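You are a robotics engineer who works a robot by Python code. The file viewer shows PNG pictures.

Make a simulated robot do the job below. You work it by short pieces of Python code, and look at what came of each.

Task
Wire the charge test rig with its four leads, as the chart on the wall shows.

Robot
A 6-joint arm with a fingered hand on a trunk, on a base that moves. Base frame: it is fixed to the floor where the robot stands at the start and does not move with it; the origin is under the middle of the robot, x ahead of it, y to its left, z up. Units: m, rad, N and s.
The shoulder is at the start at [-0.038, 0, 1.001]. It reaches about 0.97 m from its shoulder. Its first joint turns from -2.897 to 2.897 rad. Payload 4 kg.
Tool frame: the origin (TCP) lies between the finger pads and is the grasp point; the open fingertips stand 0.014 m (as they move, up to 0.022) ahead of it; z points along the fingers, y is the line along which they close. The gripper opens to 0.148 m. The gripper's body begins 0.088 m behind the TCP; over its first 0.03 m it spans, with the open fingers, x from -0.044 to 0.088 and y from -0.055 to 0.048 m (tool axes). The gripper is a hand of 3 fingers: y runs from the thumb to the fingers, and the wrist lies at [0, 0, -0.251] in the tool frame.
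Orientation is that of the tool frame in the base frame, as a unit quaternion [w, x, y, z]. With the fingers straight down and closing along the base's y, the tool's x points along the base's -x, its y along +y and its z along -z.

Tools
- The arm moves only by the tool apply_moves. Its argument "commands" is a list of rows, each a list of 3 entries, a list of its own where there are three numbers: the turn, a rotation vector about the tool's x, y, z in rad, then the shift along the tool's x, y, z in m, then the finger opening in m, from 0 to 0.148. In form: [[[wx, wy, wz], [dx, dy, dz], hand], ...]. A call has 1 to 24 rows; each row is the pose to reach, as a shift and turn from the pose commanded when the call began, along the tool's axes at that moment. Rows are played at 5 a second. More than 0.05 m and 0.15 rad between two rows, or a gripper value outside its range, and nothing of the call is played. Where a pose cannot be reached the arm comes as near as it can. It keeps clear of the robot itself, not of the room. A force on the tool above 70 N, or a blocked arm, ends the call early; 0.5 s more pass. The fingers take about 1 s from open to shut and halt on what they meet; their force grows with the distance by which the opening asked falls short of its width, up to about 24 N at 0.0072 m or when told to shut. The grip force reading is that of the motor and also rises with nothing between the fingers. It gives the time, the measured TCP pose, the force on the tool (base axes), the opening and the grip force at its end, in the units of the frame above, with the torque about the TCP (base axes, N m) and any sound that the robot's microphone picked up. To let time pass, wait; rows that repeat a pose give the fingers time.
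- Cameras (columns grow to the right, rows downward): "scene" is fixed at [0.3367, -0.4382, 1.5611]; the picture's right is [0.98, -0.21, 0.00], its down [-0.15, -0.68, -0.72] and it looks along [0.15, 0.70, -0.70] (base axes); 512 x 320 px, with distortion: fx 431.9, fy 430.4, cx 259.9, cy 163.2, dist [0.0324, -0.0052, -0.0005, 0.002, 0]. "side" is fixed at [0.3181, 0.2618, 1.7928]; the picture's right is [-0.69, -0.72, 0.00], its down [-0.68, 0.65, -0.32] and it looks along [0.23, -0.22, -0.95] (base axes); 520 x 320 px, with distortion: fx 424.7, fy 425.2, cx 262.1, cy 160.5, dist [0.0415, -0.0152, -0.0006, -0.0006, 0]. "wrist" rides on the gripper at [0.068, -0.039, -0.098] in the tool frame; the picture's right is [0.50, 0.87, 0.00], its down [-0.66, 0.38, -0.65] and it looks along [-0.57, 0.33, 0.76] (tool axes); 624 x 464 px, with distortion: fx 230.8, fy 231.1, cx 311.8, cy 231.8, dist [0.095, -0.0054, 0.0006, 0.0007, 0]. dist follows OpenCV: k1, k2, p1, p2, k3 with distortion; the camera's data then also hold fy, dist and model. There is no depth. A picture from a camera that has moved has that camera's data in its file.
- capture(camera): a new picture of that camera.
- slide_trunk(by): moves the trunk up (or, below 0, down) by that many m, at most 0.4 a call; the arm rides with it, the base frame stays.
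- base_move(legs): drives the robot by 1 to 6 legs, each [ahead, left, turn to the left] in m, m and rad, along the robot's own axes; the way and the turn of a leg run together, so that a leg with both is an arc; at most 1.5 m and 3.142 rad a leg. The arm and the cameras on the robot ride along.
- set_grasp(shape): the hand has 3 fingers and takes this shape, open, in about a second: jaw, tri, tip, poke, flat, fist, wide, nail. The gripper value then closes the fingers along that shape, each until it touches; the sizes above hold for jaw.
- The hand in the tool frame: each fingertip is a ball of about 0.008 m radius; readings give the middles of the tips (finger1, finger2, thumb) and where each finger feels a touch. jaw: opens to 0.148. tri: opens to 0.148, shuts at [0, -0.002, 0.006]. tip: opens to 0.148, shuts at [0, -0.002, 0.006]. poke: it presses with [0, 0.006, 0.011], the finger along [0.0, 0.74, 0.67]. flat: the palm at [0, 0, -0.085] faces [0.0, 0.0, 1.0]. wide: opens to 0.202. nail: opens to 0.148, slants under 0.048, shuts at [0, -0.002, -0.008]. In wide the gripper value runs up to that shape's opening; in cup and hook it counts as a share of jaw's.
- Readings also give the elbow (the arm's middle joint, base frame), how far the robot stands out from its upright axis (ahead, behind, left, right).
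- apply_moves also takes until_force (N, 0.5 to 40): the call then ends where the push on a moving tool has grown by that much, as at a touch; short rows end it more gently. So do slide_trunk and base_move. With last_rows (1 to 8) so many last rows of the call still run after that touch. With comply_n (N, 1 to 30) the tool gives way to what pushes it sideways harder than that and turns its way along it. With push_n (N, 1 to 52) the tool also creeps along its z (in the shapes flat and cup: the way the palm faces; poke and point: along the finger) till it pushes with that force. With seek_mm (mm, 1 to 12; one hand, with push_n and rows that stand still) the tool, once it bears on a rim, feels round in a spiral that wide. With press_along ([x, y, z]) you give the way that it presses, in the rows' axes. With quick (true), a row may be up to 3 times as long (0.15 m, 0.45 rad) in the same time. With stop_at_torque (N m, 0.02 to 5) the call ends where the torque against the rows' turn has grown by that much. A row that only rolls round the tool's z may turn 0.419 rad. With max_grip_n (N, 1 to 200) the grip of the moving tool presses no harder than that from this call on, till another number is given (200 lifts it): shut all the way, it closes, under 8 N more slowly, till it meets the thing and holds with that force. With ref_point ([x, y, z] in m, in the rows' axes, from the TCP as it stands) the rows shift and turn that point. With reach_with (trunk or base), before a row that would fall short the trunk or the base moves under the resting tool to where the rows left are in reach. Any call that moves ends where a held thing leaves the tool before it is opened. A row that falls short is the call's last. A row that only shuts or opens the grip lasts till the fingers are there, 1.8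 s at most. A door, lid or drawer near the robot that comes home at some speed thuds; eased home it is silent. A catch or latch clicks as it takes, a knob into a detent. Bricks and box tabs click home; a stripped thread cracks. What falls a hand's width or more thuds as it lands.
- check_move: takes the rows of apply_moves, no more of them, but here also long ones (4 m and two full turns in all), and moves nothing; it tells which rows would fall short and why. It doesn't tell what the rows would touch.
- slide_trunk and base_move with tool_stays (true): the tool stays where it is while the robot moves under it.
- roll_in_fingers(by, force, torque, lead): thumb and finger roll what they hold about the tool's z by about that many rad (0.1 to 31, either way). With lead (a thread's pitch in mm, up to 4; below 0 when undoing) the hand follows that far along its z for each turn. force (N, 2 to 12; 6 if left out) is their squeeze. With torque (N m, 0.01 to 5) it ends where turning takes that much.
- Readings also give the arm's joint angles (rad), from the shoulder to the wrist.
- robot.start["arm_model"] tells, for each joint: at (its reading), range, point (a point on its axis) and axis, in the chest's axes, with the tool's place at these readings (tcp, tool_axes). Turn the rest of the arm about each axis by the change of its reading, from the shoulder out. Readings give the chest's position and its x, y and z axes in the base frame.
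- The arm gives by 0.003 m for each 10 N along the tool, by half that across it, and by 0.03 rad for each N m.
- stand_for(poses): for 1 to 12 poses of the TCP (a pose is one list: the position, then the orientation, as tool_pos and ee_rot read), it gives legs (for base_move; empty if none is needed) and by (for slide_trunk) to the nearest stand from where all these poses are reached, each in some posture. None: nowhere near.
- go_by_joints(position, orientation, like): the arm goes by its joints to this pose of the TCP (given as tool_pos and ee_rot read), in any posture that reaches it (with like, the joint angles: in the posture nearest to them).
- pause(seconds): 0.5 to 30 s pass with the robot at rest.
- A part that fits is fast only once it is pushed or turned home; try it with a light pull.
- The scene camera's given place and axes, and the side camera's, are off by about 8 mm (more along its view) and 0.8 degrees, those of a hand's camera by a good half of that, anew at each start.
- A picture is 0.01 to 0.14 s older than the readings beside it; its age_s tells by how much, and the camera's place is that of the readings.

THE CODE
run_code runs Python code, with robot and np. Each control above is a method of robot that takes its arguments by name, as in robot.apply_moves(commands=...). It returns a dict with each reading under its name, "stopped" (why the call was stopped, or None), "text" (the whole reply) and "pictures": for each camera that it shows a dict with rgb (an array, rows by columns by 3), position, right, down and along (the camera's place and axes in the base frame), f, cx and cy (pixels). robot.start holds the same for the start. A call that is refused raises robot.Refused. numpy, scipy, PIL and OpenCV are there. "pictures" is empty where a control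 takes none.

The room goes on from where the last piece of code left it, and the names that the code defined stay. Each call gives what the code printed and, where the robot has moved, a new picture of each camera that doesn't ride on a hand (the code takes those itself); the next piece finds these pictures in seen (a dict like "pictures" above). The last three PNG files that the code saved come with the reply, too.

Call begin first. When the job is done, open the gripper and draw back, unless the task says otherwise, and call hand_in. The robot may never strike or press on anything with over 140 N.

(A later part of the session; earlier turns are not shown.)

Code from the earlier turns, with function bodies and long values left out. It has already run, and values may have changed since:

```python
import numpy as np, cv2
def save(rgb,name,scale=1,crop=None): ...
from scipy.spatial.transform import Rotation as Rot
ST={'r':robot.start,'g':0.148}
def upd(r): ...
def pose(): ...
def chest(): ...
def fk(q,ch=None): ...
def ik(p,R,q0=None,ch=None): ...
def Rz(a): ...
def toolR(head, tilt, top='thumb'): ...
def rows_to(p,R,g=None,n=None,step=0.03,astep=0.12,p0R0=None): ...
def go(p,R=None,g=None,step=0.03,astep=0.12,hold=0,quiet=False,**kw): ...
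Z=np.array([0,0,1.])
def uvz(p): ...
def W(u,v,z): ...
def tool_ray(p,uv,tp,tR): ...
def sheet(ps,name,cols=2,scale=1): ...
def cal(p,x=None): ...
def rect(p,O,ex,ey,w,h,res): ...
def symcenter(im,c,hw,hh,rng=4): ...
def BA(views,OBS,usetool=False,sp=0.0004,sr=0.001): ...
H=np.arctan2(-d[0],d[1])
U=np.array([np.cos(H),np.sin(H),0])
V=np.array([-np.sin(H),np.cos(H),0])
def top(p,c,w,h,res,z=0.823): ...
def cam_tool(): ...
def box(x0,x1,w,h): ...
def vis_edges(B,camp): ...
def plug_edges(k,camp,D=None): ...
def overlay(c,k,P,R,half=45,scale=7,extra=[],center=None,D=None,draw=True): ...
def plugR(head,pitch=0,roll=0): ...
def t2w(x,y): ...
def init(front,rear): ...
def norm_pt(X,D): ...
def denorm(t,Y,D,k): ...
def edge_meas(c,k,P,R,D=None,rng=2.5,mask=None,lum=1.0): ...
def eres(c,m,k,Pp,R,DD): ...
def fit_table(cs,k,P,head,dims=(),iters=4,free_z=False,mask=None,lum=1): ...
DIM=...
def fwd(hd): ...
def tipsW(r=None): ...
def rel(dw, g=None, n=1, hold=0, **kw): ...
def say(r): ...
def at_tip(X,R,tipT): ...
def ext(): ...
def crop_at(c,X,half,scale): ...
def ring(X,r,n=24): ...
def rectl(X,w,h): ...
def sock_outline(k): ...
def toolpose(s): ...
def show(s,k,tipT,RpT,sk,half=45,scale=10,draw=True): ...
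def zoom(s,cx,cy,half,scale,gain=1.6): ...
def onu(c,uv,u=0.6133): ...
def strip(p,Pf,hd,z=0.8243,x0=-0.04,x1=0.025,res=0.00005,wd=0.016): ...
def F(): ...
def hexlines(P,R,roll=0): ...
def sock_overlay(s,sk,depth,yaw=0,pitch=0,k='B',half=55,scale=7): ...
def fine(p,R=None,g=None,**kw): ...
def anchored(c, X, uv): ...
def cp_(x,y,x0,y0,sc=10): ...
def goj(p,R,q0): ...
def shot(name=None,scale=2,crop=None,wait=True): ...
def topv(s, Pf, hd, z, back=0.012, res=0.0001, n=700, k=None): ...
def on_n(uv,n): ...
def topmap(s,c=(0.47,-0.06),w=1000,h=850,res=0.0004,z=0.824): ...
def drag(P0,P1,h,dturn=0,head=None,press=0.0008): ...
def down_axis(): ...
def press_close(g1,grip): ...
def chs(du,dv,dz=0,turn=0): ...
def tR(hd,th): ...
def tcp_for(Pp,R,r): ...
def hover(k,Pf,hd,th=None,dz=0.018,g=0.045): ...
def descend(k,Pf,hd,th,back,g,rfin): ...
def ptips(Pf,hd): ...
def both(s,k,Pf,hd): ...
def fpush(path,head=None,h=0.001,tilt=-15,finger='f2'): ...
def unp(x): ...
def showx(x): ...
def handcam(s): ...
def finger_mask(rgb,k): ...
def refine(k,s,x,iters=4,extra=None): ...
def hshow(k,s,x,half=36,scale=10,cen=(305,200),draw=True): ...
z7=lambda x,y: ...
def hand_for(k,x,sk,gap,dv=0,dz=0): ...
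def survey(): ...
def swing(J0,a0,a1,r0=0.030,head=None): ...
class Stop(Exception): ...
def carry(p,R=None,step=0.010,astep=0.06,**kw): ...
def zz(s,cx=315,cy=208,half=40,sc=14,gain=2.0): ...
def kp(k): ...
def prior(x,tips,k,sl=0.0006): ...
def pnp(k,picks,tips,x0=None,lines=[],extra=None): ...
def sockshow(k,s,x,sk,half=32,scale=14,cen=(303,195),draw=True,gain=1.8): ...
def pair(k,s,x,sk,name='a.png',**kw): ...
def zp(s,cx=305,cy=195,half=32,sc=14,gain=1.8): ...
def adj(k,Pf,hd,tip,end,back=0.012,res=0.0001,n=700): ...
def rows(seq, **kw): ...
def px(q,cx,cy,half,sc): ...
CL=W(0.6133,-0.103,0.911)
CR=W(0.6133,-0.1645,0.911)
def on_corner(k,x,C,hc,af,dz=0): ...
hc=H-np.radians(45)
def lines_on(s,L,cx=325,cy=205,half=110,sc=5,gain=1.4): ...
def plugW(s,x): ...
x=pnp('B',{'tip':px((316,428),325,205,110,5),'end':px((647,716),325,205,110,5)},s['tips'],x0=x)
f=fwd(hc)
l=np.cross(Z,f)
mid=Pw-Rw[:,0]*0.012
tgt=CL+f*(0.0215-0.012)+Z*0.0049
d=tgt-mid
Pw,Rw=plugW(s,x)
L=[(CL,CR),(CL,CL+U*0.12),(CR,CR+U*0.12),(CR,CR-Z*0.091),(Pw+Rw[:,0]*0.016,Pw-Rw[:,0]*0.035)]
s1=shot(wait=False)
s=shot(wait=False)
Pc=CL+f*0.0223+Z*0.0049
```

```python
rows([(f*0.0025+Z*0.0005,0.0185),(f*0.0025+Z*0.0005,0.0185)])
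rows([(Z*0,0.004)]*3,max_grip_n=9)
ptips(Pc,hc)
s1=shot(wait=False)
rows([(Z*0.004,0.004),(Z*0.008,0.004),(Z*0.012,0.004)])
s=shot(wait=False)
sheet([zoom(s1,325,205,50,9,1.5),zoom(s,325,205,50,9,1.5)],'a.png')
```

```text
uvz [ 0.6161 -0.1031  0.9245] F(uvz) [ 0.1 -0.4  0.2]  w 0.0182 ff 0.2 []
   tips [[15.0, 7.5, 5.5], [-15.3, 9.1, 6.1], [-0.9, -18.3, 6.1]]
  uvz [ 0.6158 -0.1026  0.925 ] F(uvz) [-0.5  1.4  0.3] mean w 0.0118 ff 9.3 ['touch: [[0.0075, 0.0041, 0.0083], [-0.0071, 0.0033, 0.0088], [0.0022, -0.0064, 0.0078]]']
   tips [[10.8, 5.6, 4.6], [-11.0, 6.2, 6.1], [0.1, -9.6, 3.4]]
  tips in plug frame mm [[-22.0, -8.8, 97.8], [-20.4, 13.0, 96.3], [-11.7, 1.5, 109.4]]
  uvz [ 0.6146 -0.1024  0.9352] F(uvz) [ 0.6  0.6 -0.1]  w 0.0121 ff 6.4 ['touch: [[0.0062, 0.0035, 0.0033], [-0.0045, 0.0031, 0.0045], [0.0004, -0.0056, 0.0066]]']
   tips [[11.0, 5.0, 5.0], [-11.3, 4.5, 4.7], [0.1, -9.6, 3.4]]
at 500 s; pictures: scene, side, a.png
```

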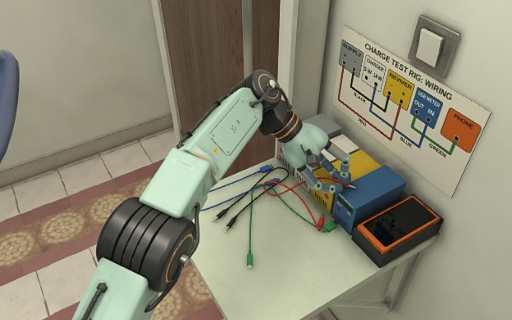

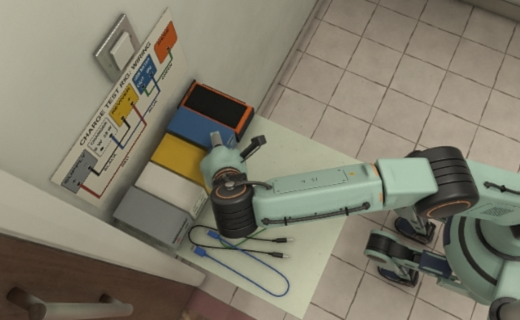

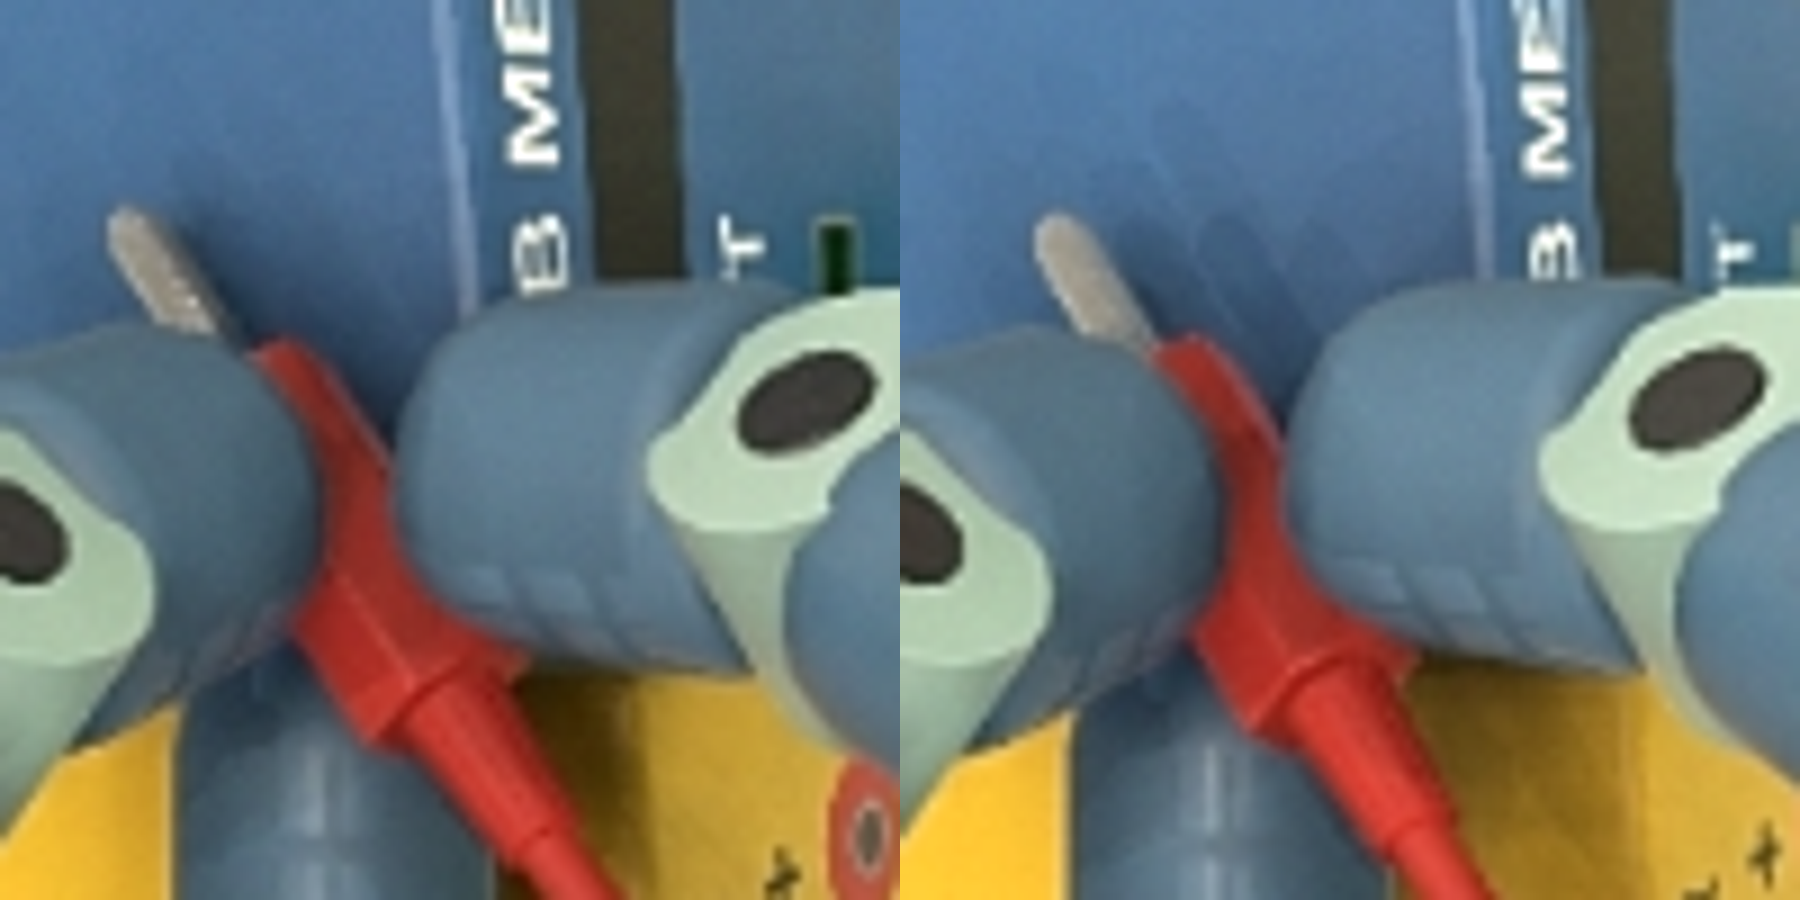

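```python
x=pnp('B',{'tip':px((147,220),325,205,50,9),'end':px((525,838),325,205,50,9)},s['tips'],x0=x)
p,R=hand_for('B',x,'R+',0.012);print(uvz(p),uvz(R[:,2]),ik(p,R))
p,R=hand_for('B',x,'R+',-0.016);print(uvz(p),uvz(R[:,2]),ik(p,R))
save(hshow('B',s,x,half=50,scale=9,cen=(325,205)),'a.png')
```

```text
plug in hand: front face fwd/left/up mm [19.4 -0.1 -9. ] yaw,pitch,roll deg [ -0.7 -12.8   0. ]
  res [-0.   0.   0.  -0.   0.  -0.1 -0.6  0. ]
  sd [0.4 0.5 0.8 0.8 1.  0.1]
[ 0.5644 -0.0774  0.8694] [ 0.8462  0.0086 -0.5327] (array([-0.5597,  0.1723,  0.    ,  1.8831, -1.77  ,  0.5365, -1.1538]), 1.356468250575438e-13)
[ 0.5924 -0.0774  0.8694] [ 0.8462  0.0086 -0.5327] (array([-0.5273,  0.2239,  0.    ,  1.7931, -1.7273,  0.5011, -1.2198]), 1.5511365441350342e-14)
at 500 s; pictures: a.png
```

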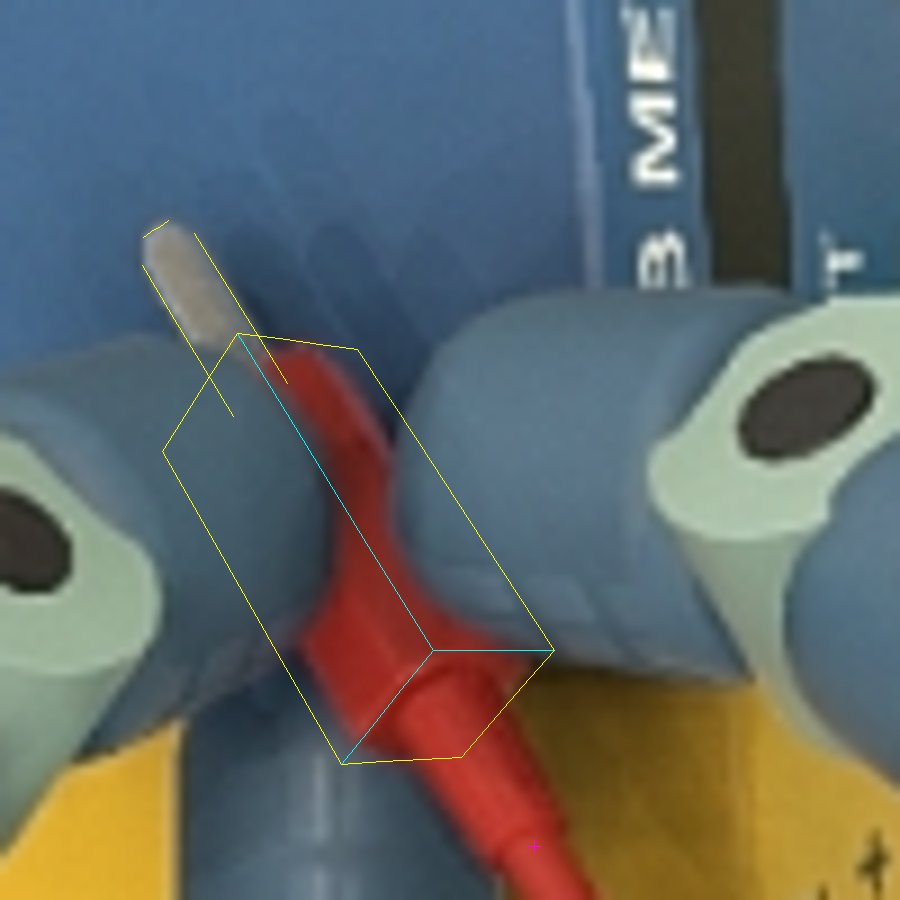

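```python
def carry(p,R=None,step=0.012,astep=0.08,**kw):
    R=pose()[1] if R is None else R
    rs=rows_to(p,R,step=step,astep=astep)
    while len(rs)>24:
        r=upd(robot.apply_moves(commands=rs[:20],**kw))
        if r['stopped']: say(r);raise Stop(r['stopped'])
        rs=rows_to(p,R,step=step,astep=astep)
    r=upd(robot.apply_moves(commands=rs,**kw))
    if r['stopped'] or 'out of reach' in r['text']: say(r);shot('b.png');raise Stop(r['stopped'])
    return r
p,R=hand_for('B',x,'R+',0.006)
p0,R0=pose()
carry(p0-U*0.05+V*0.01,step=0.015)
carry(p-U*0.012,R,step=0.015)
carry(p,R,step=0.006)
s=shot('b.png');say(ST['r'])
pair('B',s,x,'R+',half=40,scale=11,cen=(305,200),gain=1.3)
```

```text
uvz [ 0.5716 -0.0765  0.869 ] F(uvz) [ 0.1 -0.2 -0.3] mean w 0.0109 ff 7.2 ['touch: [[0.0049, 0.0034, 0.0036], [-0.0054, 0.0023, 0.004], [-0.0005, -0.0045, 0.0065]]']
  tip rel socket mm [-5.4 -0.   0.2] yaw,-pitch,roll [-0.  -0.1 -0.1]
  tip rel socket mm [-5.4 -0.   0.2] yaw,-pitch,roll [-0.  -0.1 -0.1]
at 505 s; pictures: scene, side, b.png, a.png
```

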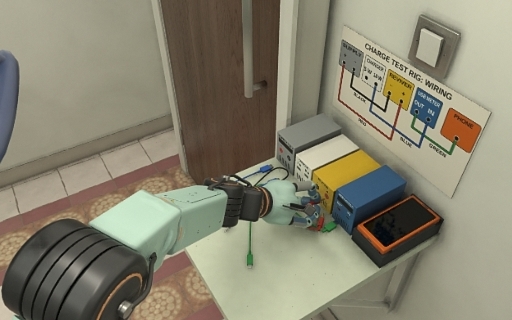

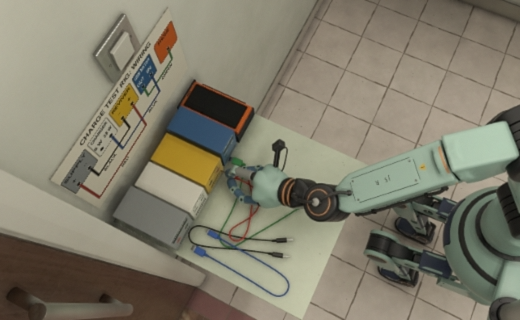

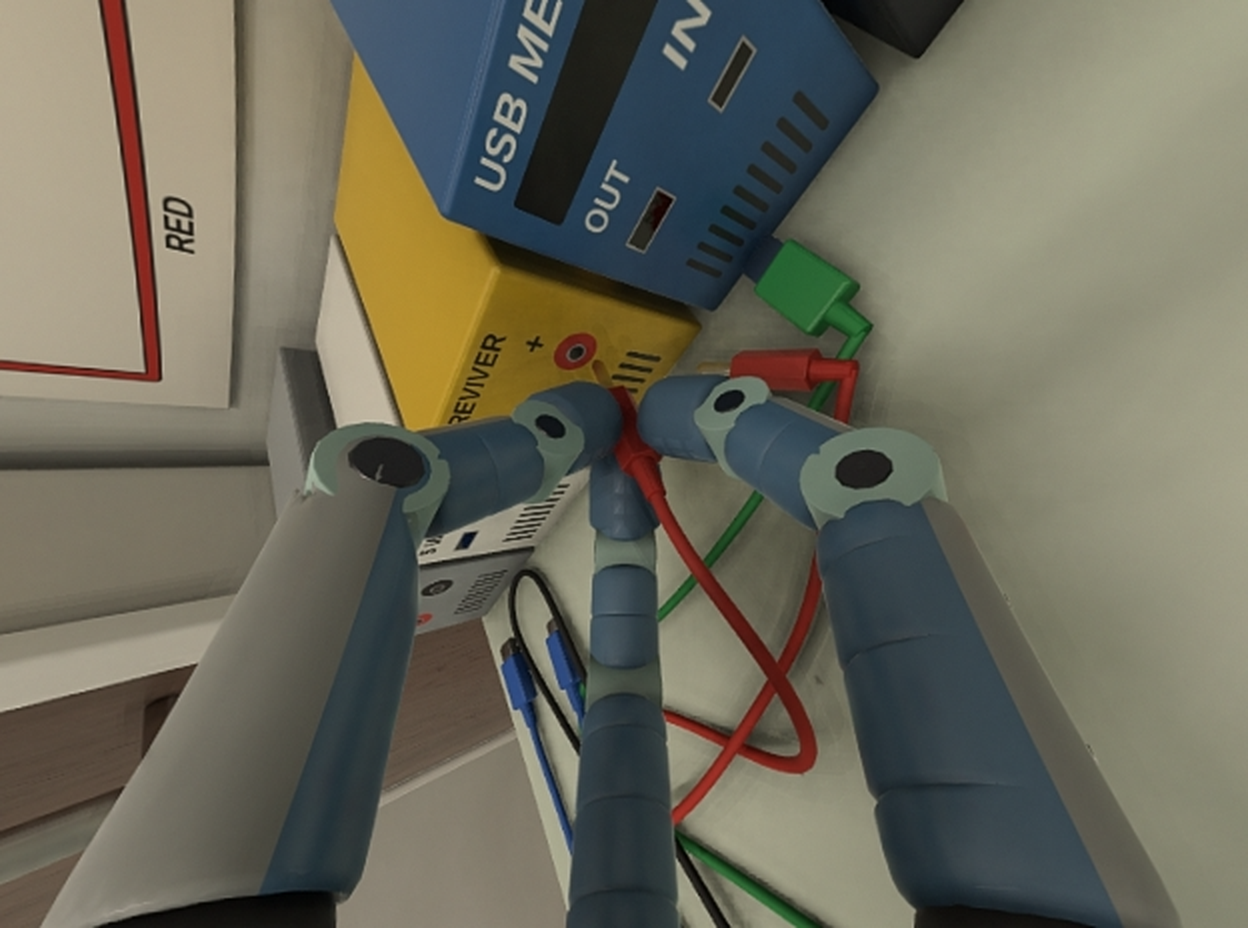

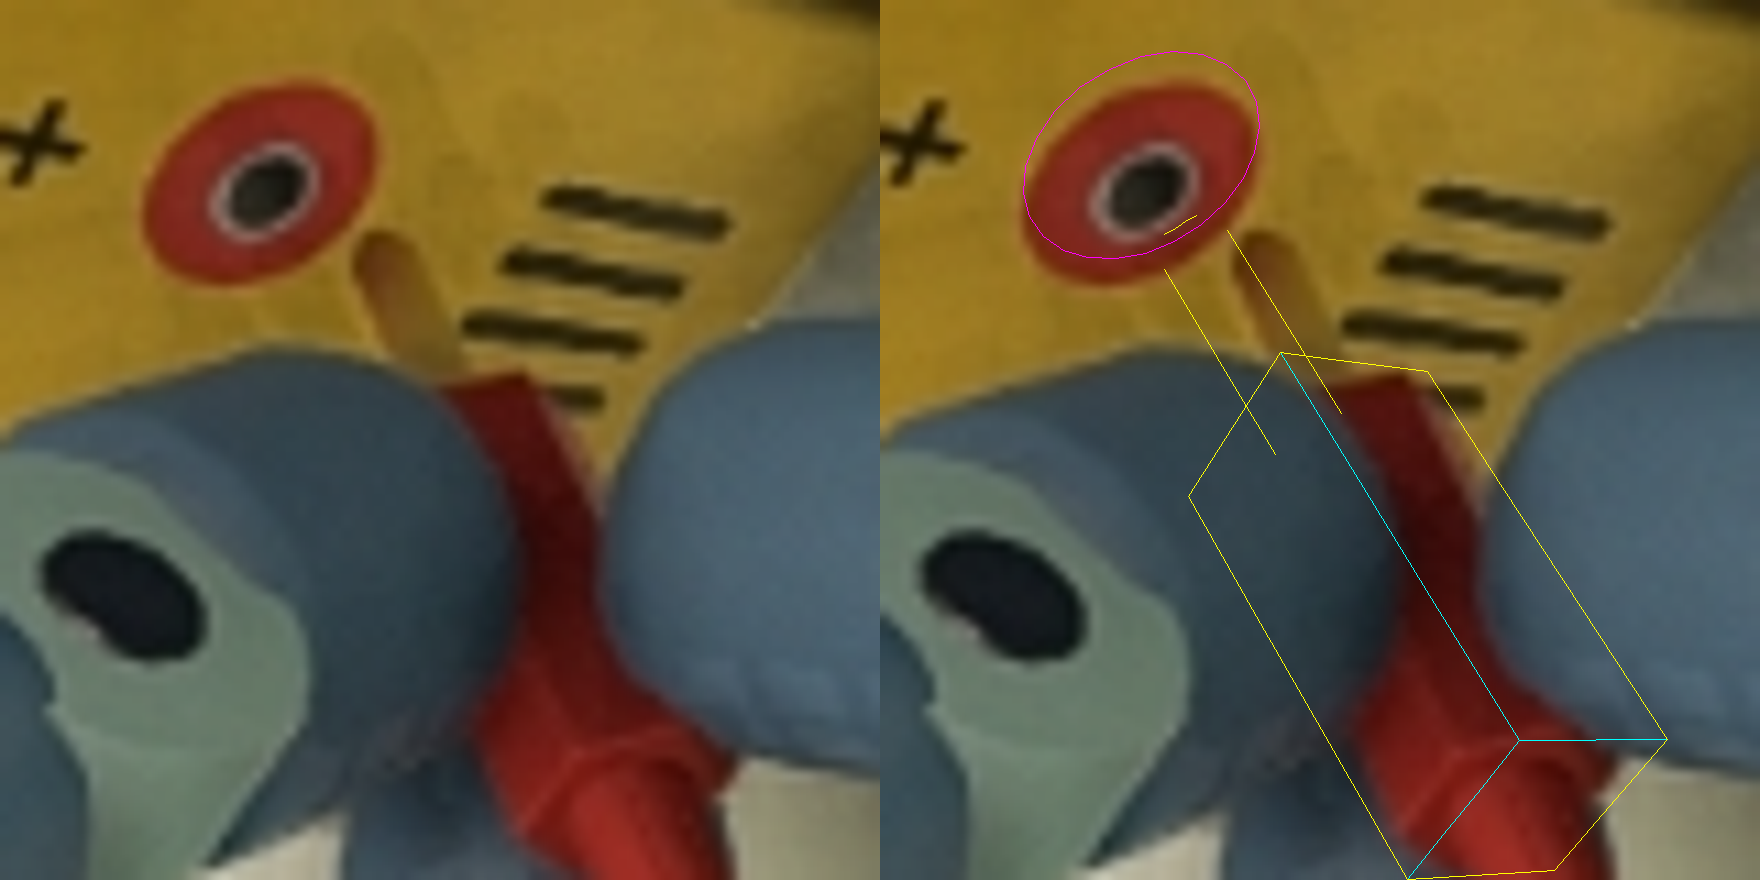

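```python
def aim(k,s,x,S,gap,go_=True,dv=0,dz=0,dpitch=0,keepR=False,step=0.004):
    # S: socket as located in picture s; move relative to the pose of that picture
    c,pt,Rt=toolpose(s);P_,R_=unp(x);R=Rt if keepR else plugR(H,dpitch)@R_.T
    tip=P_+R_[:,0]*DIM[k]['ml'];p=S-U*gap+V*dv+Z*dz-R@tip
    d=Rt.T@(p-pt);w=Rot.from_matrix(Rt.T@R).as_rotvec();n=max(1,int(np.ceil(max(np.linalg.norm(d)/step,np.linalg.norm(w)/0.07))))
    print('  aim: shift mm',(uvz(p-pt)*1000).round(1),'turn deg',np.degrees(w).round(1),'hand tilt',np.degrees(np.arccos(-R[2,2])).round(1),'TCP',uvz(p))
    if go_:
        rs=[[list(map(float,w*i/n)),list(map(float,d*i/n)),float(ST['g'])] for i in range(1,n+1)]
        r=upd(robot.apply_moves(commands=rs));say(r)
def view(s,cx=312,cy=210,half=52,sc=10,gain=1.5):
    view.f=lambda *q:px(q,cx,cy,half,sc);return zoom(s,cx,cy,half,sc,gain)
S=onu(toolpose(s)[0],sockshow.f(263,189));print(uvz(S))
x=pnp('B',{'tip':sockshow.f(372,236),'end':(327.6,248.0)},s['tips'],x0=x)
aim('B',s,x,S,0.004,dpitch=np.radians(2))
s=shot(wait=True);save(view(s),'a.png')
```

```text
[ 0.6133 -0.0754  0.864 ]
  plug in hand: front face fwd/left/up mm [ 18.5  -0.6 -10.3] yaw,pitch,roll deg [ -1.  -22.1   0. ]
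  res [-0.   0.   0.  -0.   0.  -0.2 -1.   0. ]
  sd [0.4 0.5 0.8 0.8 0.8 0.1]
  aim: shift mm [ 1.3  2.3 -4.3] turn deg [11.2 -0.2 -0.3] hand tilt 69.1 TCP [ 0.5722 -0.0751  0.8653]
  uvz [ 0.5733 -0.0749  0.8649] F(uvz) [-0.3 -1.2  0.2]  w 0.0109 ff 6.3 ['touch: [[0.0067, 0.0025, 0.0045], [-0.0053, 0.0024, 0.0035], [-0.0003, -0.0055, 0.0066]]']
at 507 s; pictures: scene, side, a.png
```

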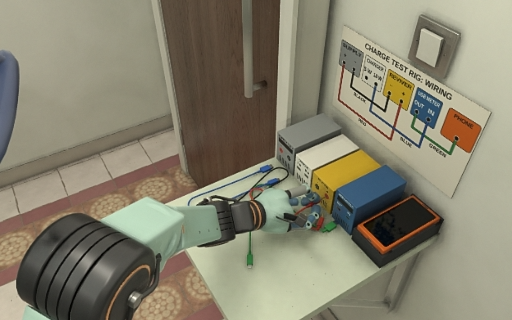

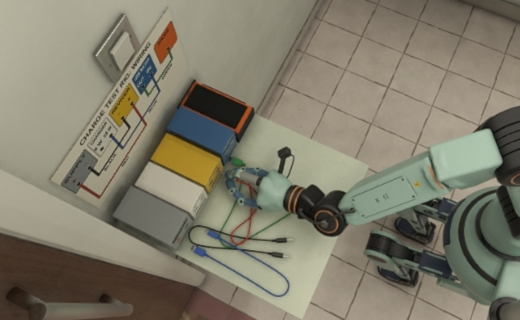

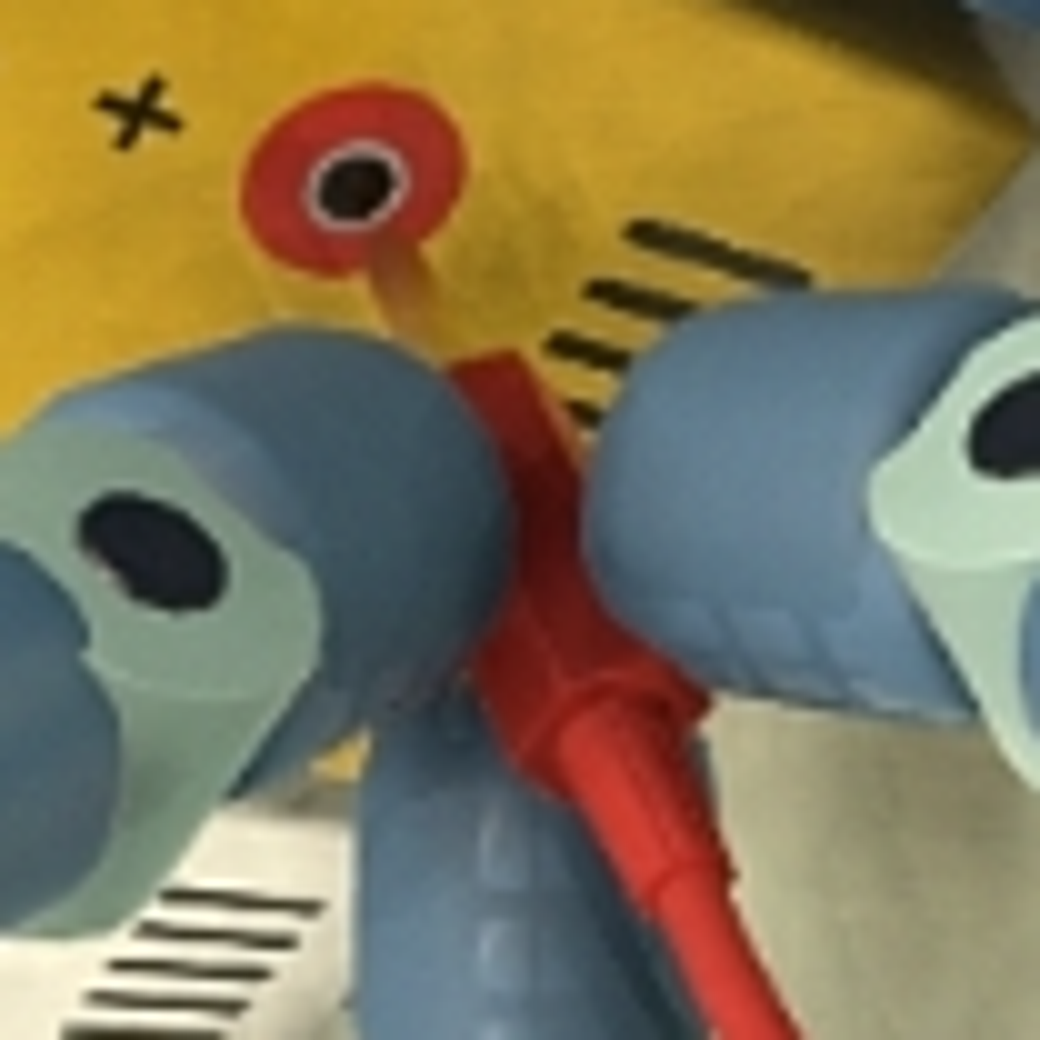

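```python
S=onu(toolpose(s)[0],view.f(357,186));print(uvz(S))
x=pnp('B',{'tip':view.f(384,228),'end':view.f(692,893)},s['tips'],x0=x)
aim('B',s,x,S,0.002,keepR=True)
for i in range(3):
    r=rel(U*0.004,n=4,hold=2,until_force=6.0)
    if r['stopped']: break
s=shot(wait=False);save(view(s),'a.png')
```

```text
[ 0.6133 -0.0768  0.8648]
  plug in hand: front face fwd/left/up mm [ 18.7  -0.4 -11.3] yaw,pitch,roll deg [ -0.2 -22.2   0. ]
  res [-0. -0.  0.  0.  0. -0. -1.  0.]
  sd [0.4 0.5 0.8 0.8 0.8 0.1]
  aim: shift mm [ 0.3 -0.8  1.7] turn deg [0. 0. 0.] hand tilt 69.2 TCP [ 0.5736 -0.077   0.8668]
  uvz [ 0.5741 -0.0744  0.8682] F(uvz) [-1.1  0.5  0.1]  w 0.0108 ff 6.3 ['touch: [[0.0068, 0.0032, 0.0047], [-0.0045, 0.0022, 0.0043], [0.0001, -0.0051, 0.0066]]']
  uvz [ 0.5767 -0.0759  0.8685] F(uvz) [ 0.3 -0.1 -0.1] mean w 0.0115 ff 6.3 ['touch: [[0.0047, 0.0024, 0.0039], [-0.0046, 0.0032, 0.004], [-0.0007, -0.0041, 0.0065]]']
  uvz [ 0.5808 -0.0757  0.8686] F(uvz) [-2.  -0.1 -0.3] mean w 0.0121 ff 6.1 ['touch: [[0.0048, 0.0031, 0.0035], [-0.0054, 0.0024, 0.0033], [-0.0005, -0.0043, 0.006]]']
  uvz [ 0.5847 -0.0758  0.8679] F(uvz) [-2.3 -0.1 -0.1] mean w 0.0116 ff 9.0 ['touch: [[0.0044, 0.0029, 0.0046], [-0.005, 0.0028, 0.0043], [0.0003, -0.0046, 0.0057]]']
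at 512 s; pictures: scene, side, a.png
```

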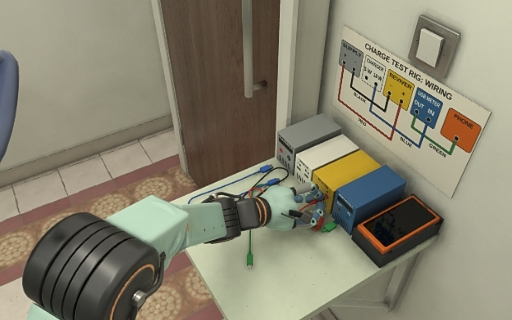

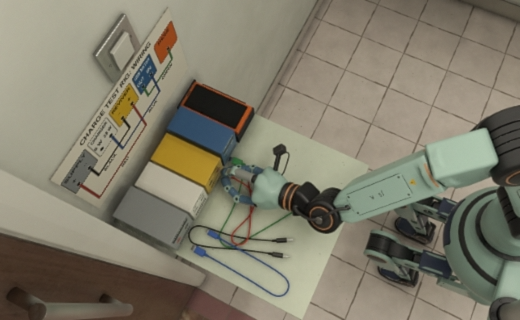

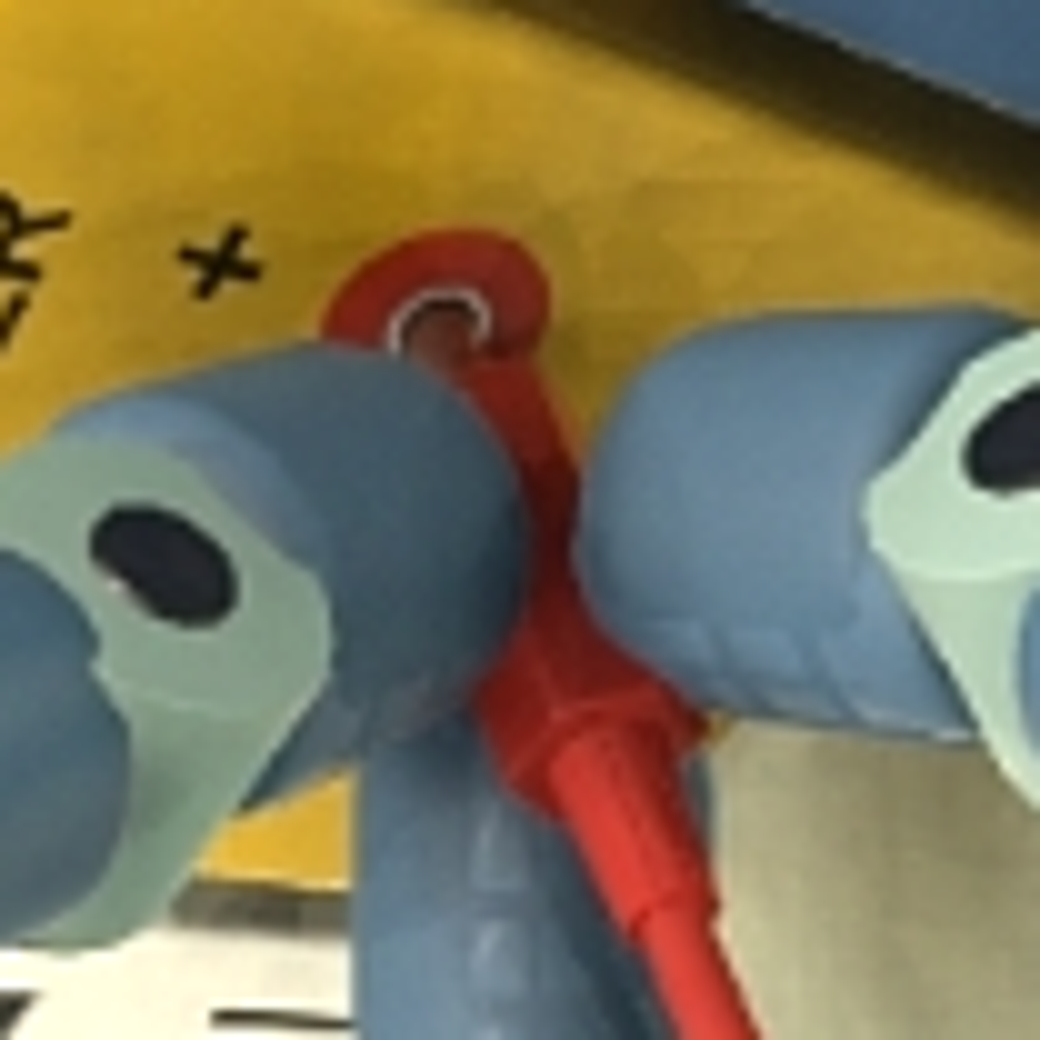

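```python
for i in range(7):
    r=rel(U*0.002,n=2,hold=2,until_force=8.0)
    if r['stopped'] or F()[0]<-7: break
print(r['text'])
s=shot(wait=False);save(view(s),'a.png')
```

```text
uvz [ 0.5857 -0.0768  0.8678] F(uvz) [-2.6  0.1 -0.2] mean w 0.0116 ff 8.7 ['touch: [[0.0044, 0.0032, 0.0039], [-0.0051, 0.0033, 0.004], [0.0003, -0.0047, 0.0051]]']
  uvz [ 0.5861 -0.0747  0.8673] F(uvz) [-5.3 -1.1  0.4] mean w 0.0117 ff 9.6 ['touch: [[0.0058, 0.0029, 0.0038], [-0.005, 0.0031, 0.0036], [0.0, -0.0046, 0.0059]]']
  uvz [ 0.5889 -0.0746  0.868 ] F(uvz) [-7.5 -1.6  0.1] mean w 0.0113 ff 9.4 ['touch: [[0.0051, 0.0038, 0.0045], [-0.0052, 0.0047, 0.0033], [0.0006, -0.0035, 0.006]]']
t: 515.4
tool_pos: [0.5796, 0.1283, 0.868]
ee_rot: [-0.465, 0.678, -0.467, 0.325]
wrist_force: [-6.8, -4.2, 0.4]
mean force: [-6.52, -4.05, 0.11]
moment: [-0.02, 0.0, -0.06]
gripper_width: 0.0113
finger_force: 9.4
shape: tip
fingertips: [[0.01, 0.0058, 0.005], [-0.0094, 0.0066, 0.0047], [-0.0003, -0.0094, 0.004]]
touch: [[0.0051, 0.0038, 0.0045], [-0.0052, 0.0047, 0.0033], [0.0006, -0.0035, 0.006]]
joint angles: [-0.546, 0.25, 0.0, 1.916, -2.211, 0.688, -0.74]
elbow: [0.213, -0.1774, 1.1785]
joints allow a turn about the tool's z of: [3.665, -2.269]
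trunk travel left (down, up): [-0.017, 0.3]
robot x, y, heading: [0.0662, -0.3045, 0.35]
stands out: [0.646, 0.31, 0.348, 0.26]
chest position: [0.0256, -0.3176, 0.87]
chest axes: [[0.9117, 0.3318, -0.2424], [-0.342, 0.9397, 0.0001], [0.2279, 0.0828, 0.9702]]
at 515 s; pictures: scene, side, a.png
```

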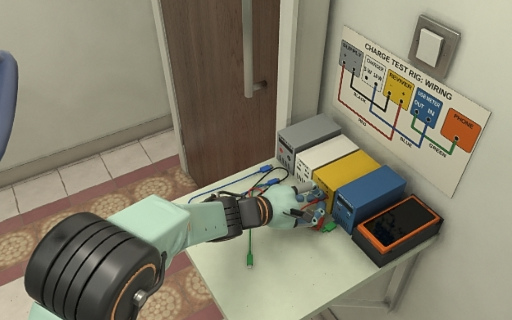

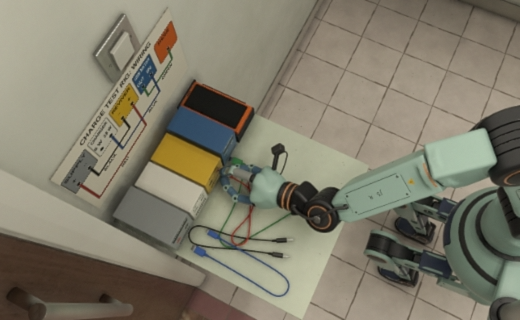

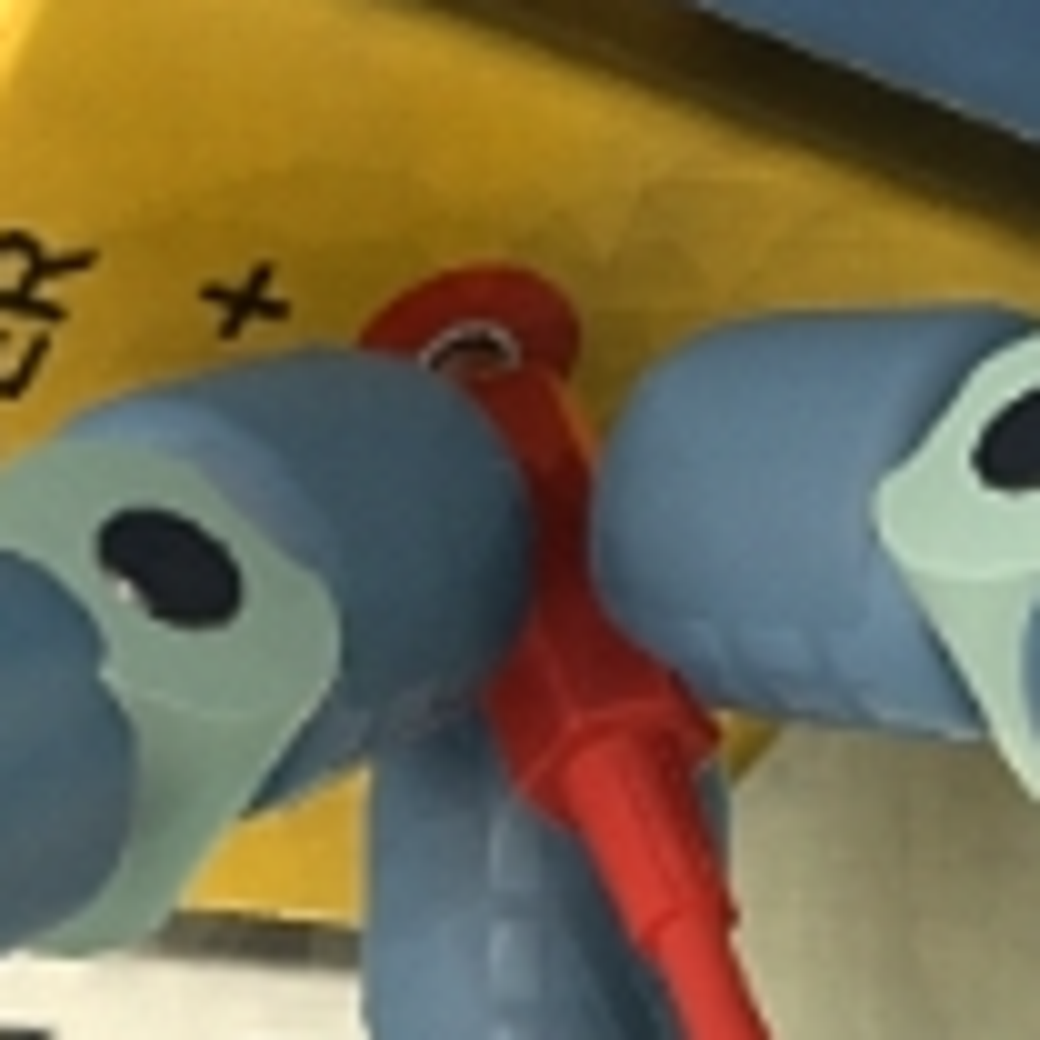

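```python
def push(n=8,fmax=14,step=0.001,kl=0.0004,**kw):
    for i in range(n):
        f_=F();lat=np.clip(f_[1:]*kl,-0.0006,0.0006)*(abs(f_[1:])>0.6)
        r=rel(U*step+V*lat[0]+Z*lat[1],n=1,hold=3,**kw)
        if r['stopped'] or F()[0]<-fmax or 'touch' not in r or 'sound' in r['text'] or 'heard' in r['text']: break
    return r
r=push(6,14,max_grip_n=12)
s=shot(wait=False);save(view(s),'a.png')
```

```text
uvz [ 0.5887 -0.0758  0.8679] F(uvz) [-8.1 -0.   1.4] mean w 0.0115 ff 11.9 ['touch: [[0.0051, 0.0043, 0.004], [-0.0048, 0.004, 0.0038], [0.0002, -0.0036, 0.0054]]']
  uvz [ 0.589  -0.0755  0.8683] F(uvz) [-8.7 -0.7  0.8] mean w 0.0118 ff 12.1 ['touch: [[0.0048, 0.0044, 0.0043], [-0.0048, 0.0047, 0.0038], [0.0, -0.0035, 0.0058]]']
  uvz [ 0.5892 -0.0764  0.8684] F(uvz) [-9.7 -0.3  0.3] mean w 0.0115 ff 12.1 ['touch: [[0.0043, 0.0039, 0.0034], [-0.0052, 0.004, 0.003], [-0.0001, -0.0038, 0.0049]]']
  uvz [ 0.5922 -0.0751  0.8686] F(uvz) [-7.8  0.3  0.3] mean w 0.0122 ff 12.2 ['touch: [[0.0044, 0.0031, 0.0038], [-0.0043, 0.0026, 0.003], [-0.0003, -0.0038, 0.0054]]']
  uvz [ 0.5917 -0.0765  0.8684] F(uvz) [-8.  -0.5 -0.1] mean w 0.0122 ff 12.3 ['touch: [[0.0051, 0.0025, 0.004], [-0.0048, 0.0029, 0.0041], [0.0001, -0.0038, 0.0053]]', 'heard: snap']
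at 521 s; pictures: scene, side, a.png
```

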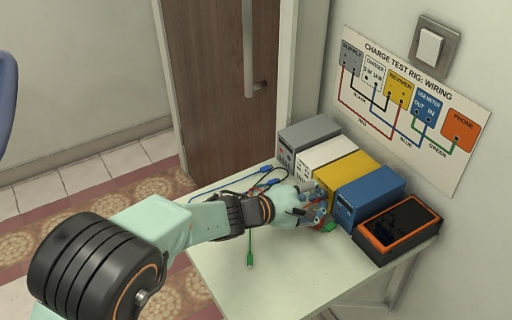

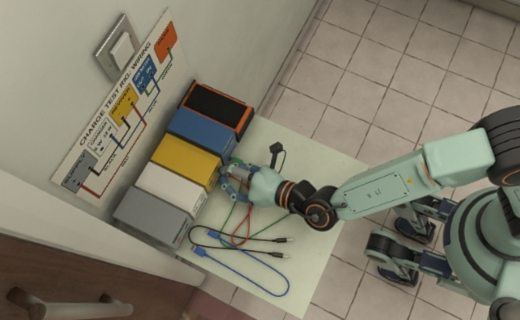

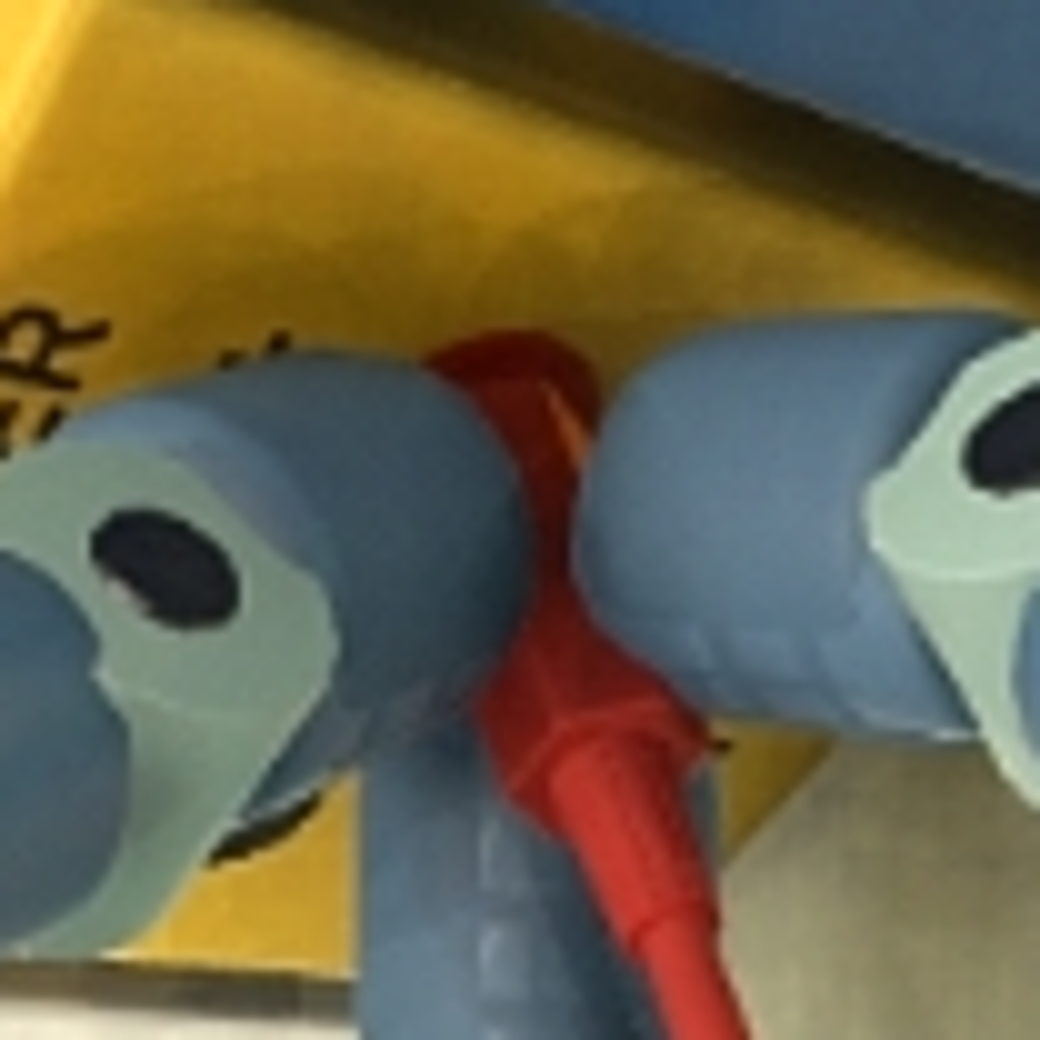

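```python
r=push(3,12.5)
def relax(target=0.0,n=6):
    for i in range(n):
        f_=F();e=f_[0]-target
        if abs(e)<0.7: break
        rel(U*np.clip(e*0.0004,-0.002,0.002)+V*np.clip(f_[1]*0.0004,-.0006,.0006)+Z*np.clip(f_[2]*0.0004,-.0006,.0006),hold=3)
relax(2.0);s1=shot(wait=False)
relax(0.0)
rows([(Z*0,0.022)]*3)
rel(-U*0.02+Z*0.008,n=3,hold=1)
s=shot('b.png');sheet([view(s1,sc=8),view(s,cx=300,cy=190,sc=8)],'a.png')
```

```text
uvz [ 0.5948 -0.0771  0.8681] F(uvz) [-7.7  0.1 -0.2] mean w 0.0125 ff 11.6 ['touch: [[0.0049, 0.0036, 0.003], [-0.0055, 0.0036, 0.0048], [0.0002, -0.0046, 0.0053]]']
  uvz [ 0.5949 -0.077   0.8682] F(uvz) [-8.9 -0.4 -0.5] mean w 0.0119 ff 12.0 ['touch: [[0.0052, 0.003, 0.004], [-0.0051, 0.0029, 0.0034], [-0.0001, -0.004, 0.0052]]']
  uvz [ 0.5954 -0.0768  0.8685] F(uvz) [-12.   -1.1  -0.9] mean w 0.0119 ff 12.2 ['touch: [[0.0047, 0.0044, 0.0034], [-0.0052, 0.0029, 0.0046], [-0.0001, -0.0043, 0.0051]]']
  uvz [ 0.595  -0.0771  0.8682] F(uvz) [-8.6  0.4 -1.2] mean w 0.012 ff 12.4 ['touch: [[0.0046, 0.0029, 0.004], [-0.0052, 0.0026, 0.0039], [0.0007, -0.0041, 0.0051]]']
  uvz [ 0.5946 -0.0772  0.8678] F(uvz) [-5.9  0.1  0.8] mean w 0.0117 ff 11.7 ['touch: [[0.0053, 0.0028, 0.0043], [-0.0049, 0.0027, 0.0038], [0.0007, -0.0038, 0.0063]]']
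  uvz [ 0.5933 -0.0772  0.8678] F(uvz) [-1.2 -0.1 -0.6] mean w 0.0126 ff 8.1 ['touch: [[0.0052, 0.003, 0.0039], [-0.0047, 0.003, 0.0038], [-0.0007, -0.0049, 0.0063]]']
  uvz [ 0.5926 -0.0762  0.8673] F(uvz) [1.7 0.6 0.1] mean w 0.0113 ff 8.8 ['touch: [[0.0048, 0.0018, 0.0043], [-0.0051, 0.0025, 0.0048], [0.0002, -0.0046, 0.0066]]']
  uvz [ 0.5925 -0.076   0.8672] F(uvz) [0.2 0.3 0.3] mean w 0.0109 ff 9.0 ['touch: [[0.0044, 0.0018, 0.0043], [-0.0045, 0.0021, 0.0043], [0.0003, -0.0048, 0.0059]]']
  uvz [ 0.5922 -0.076   0.8671] F(uvz) [0.2 0.2 0. ] mean w 0.0218 ff 0.0 ['touch: [-, -, [0.0046, -0.0202, 0.0158]]']
   tips [[16.8, 9.7, 5.0], [-15.4, 8.4, 6.1], [1.3, -17.6, 6.0]]
  uvz [ 0.5715 -0.0779  0.8754] F(uvz) [-0.8 -0.5 -0.6]  w 0.0206 ff 0.0 []
at 534 s; pictures: scene, side, b.png, a.png
```

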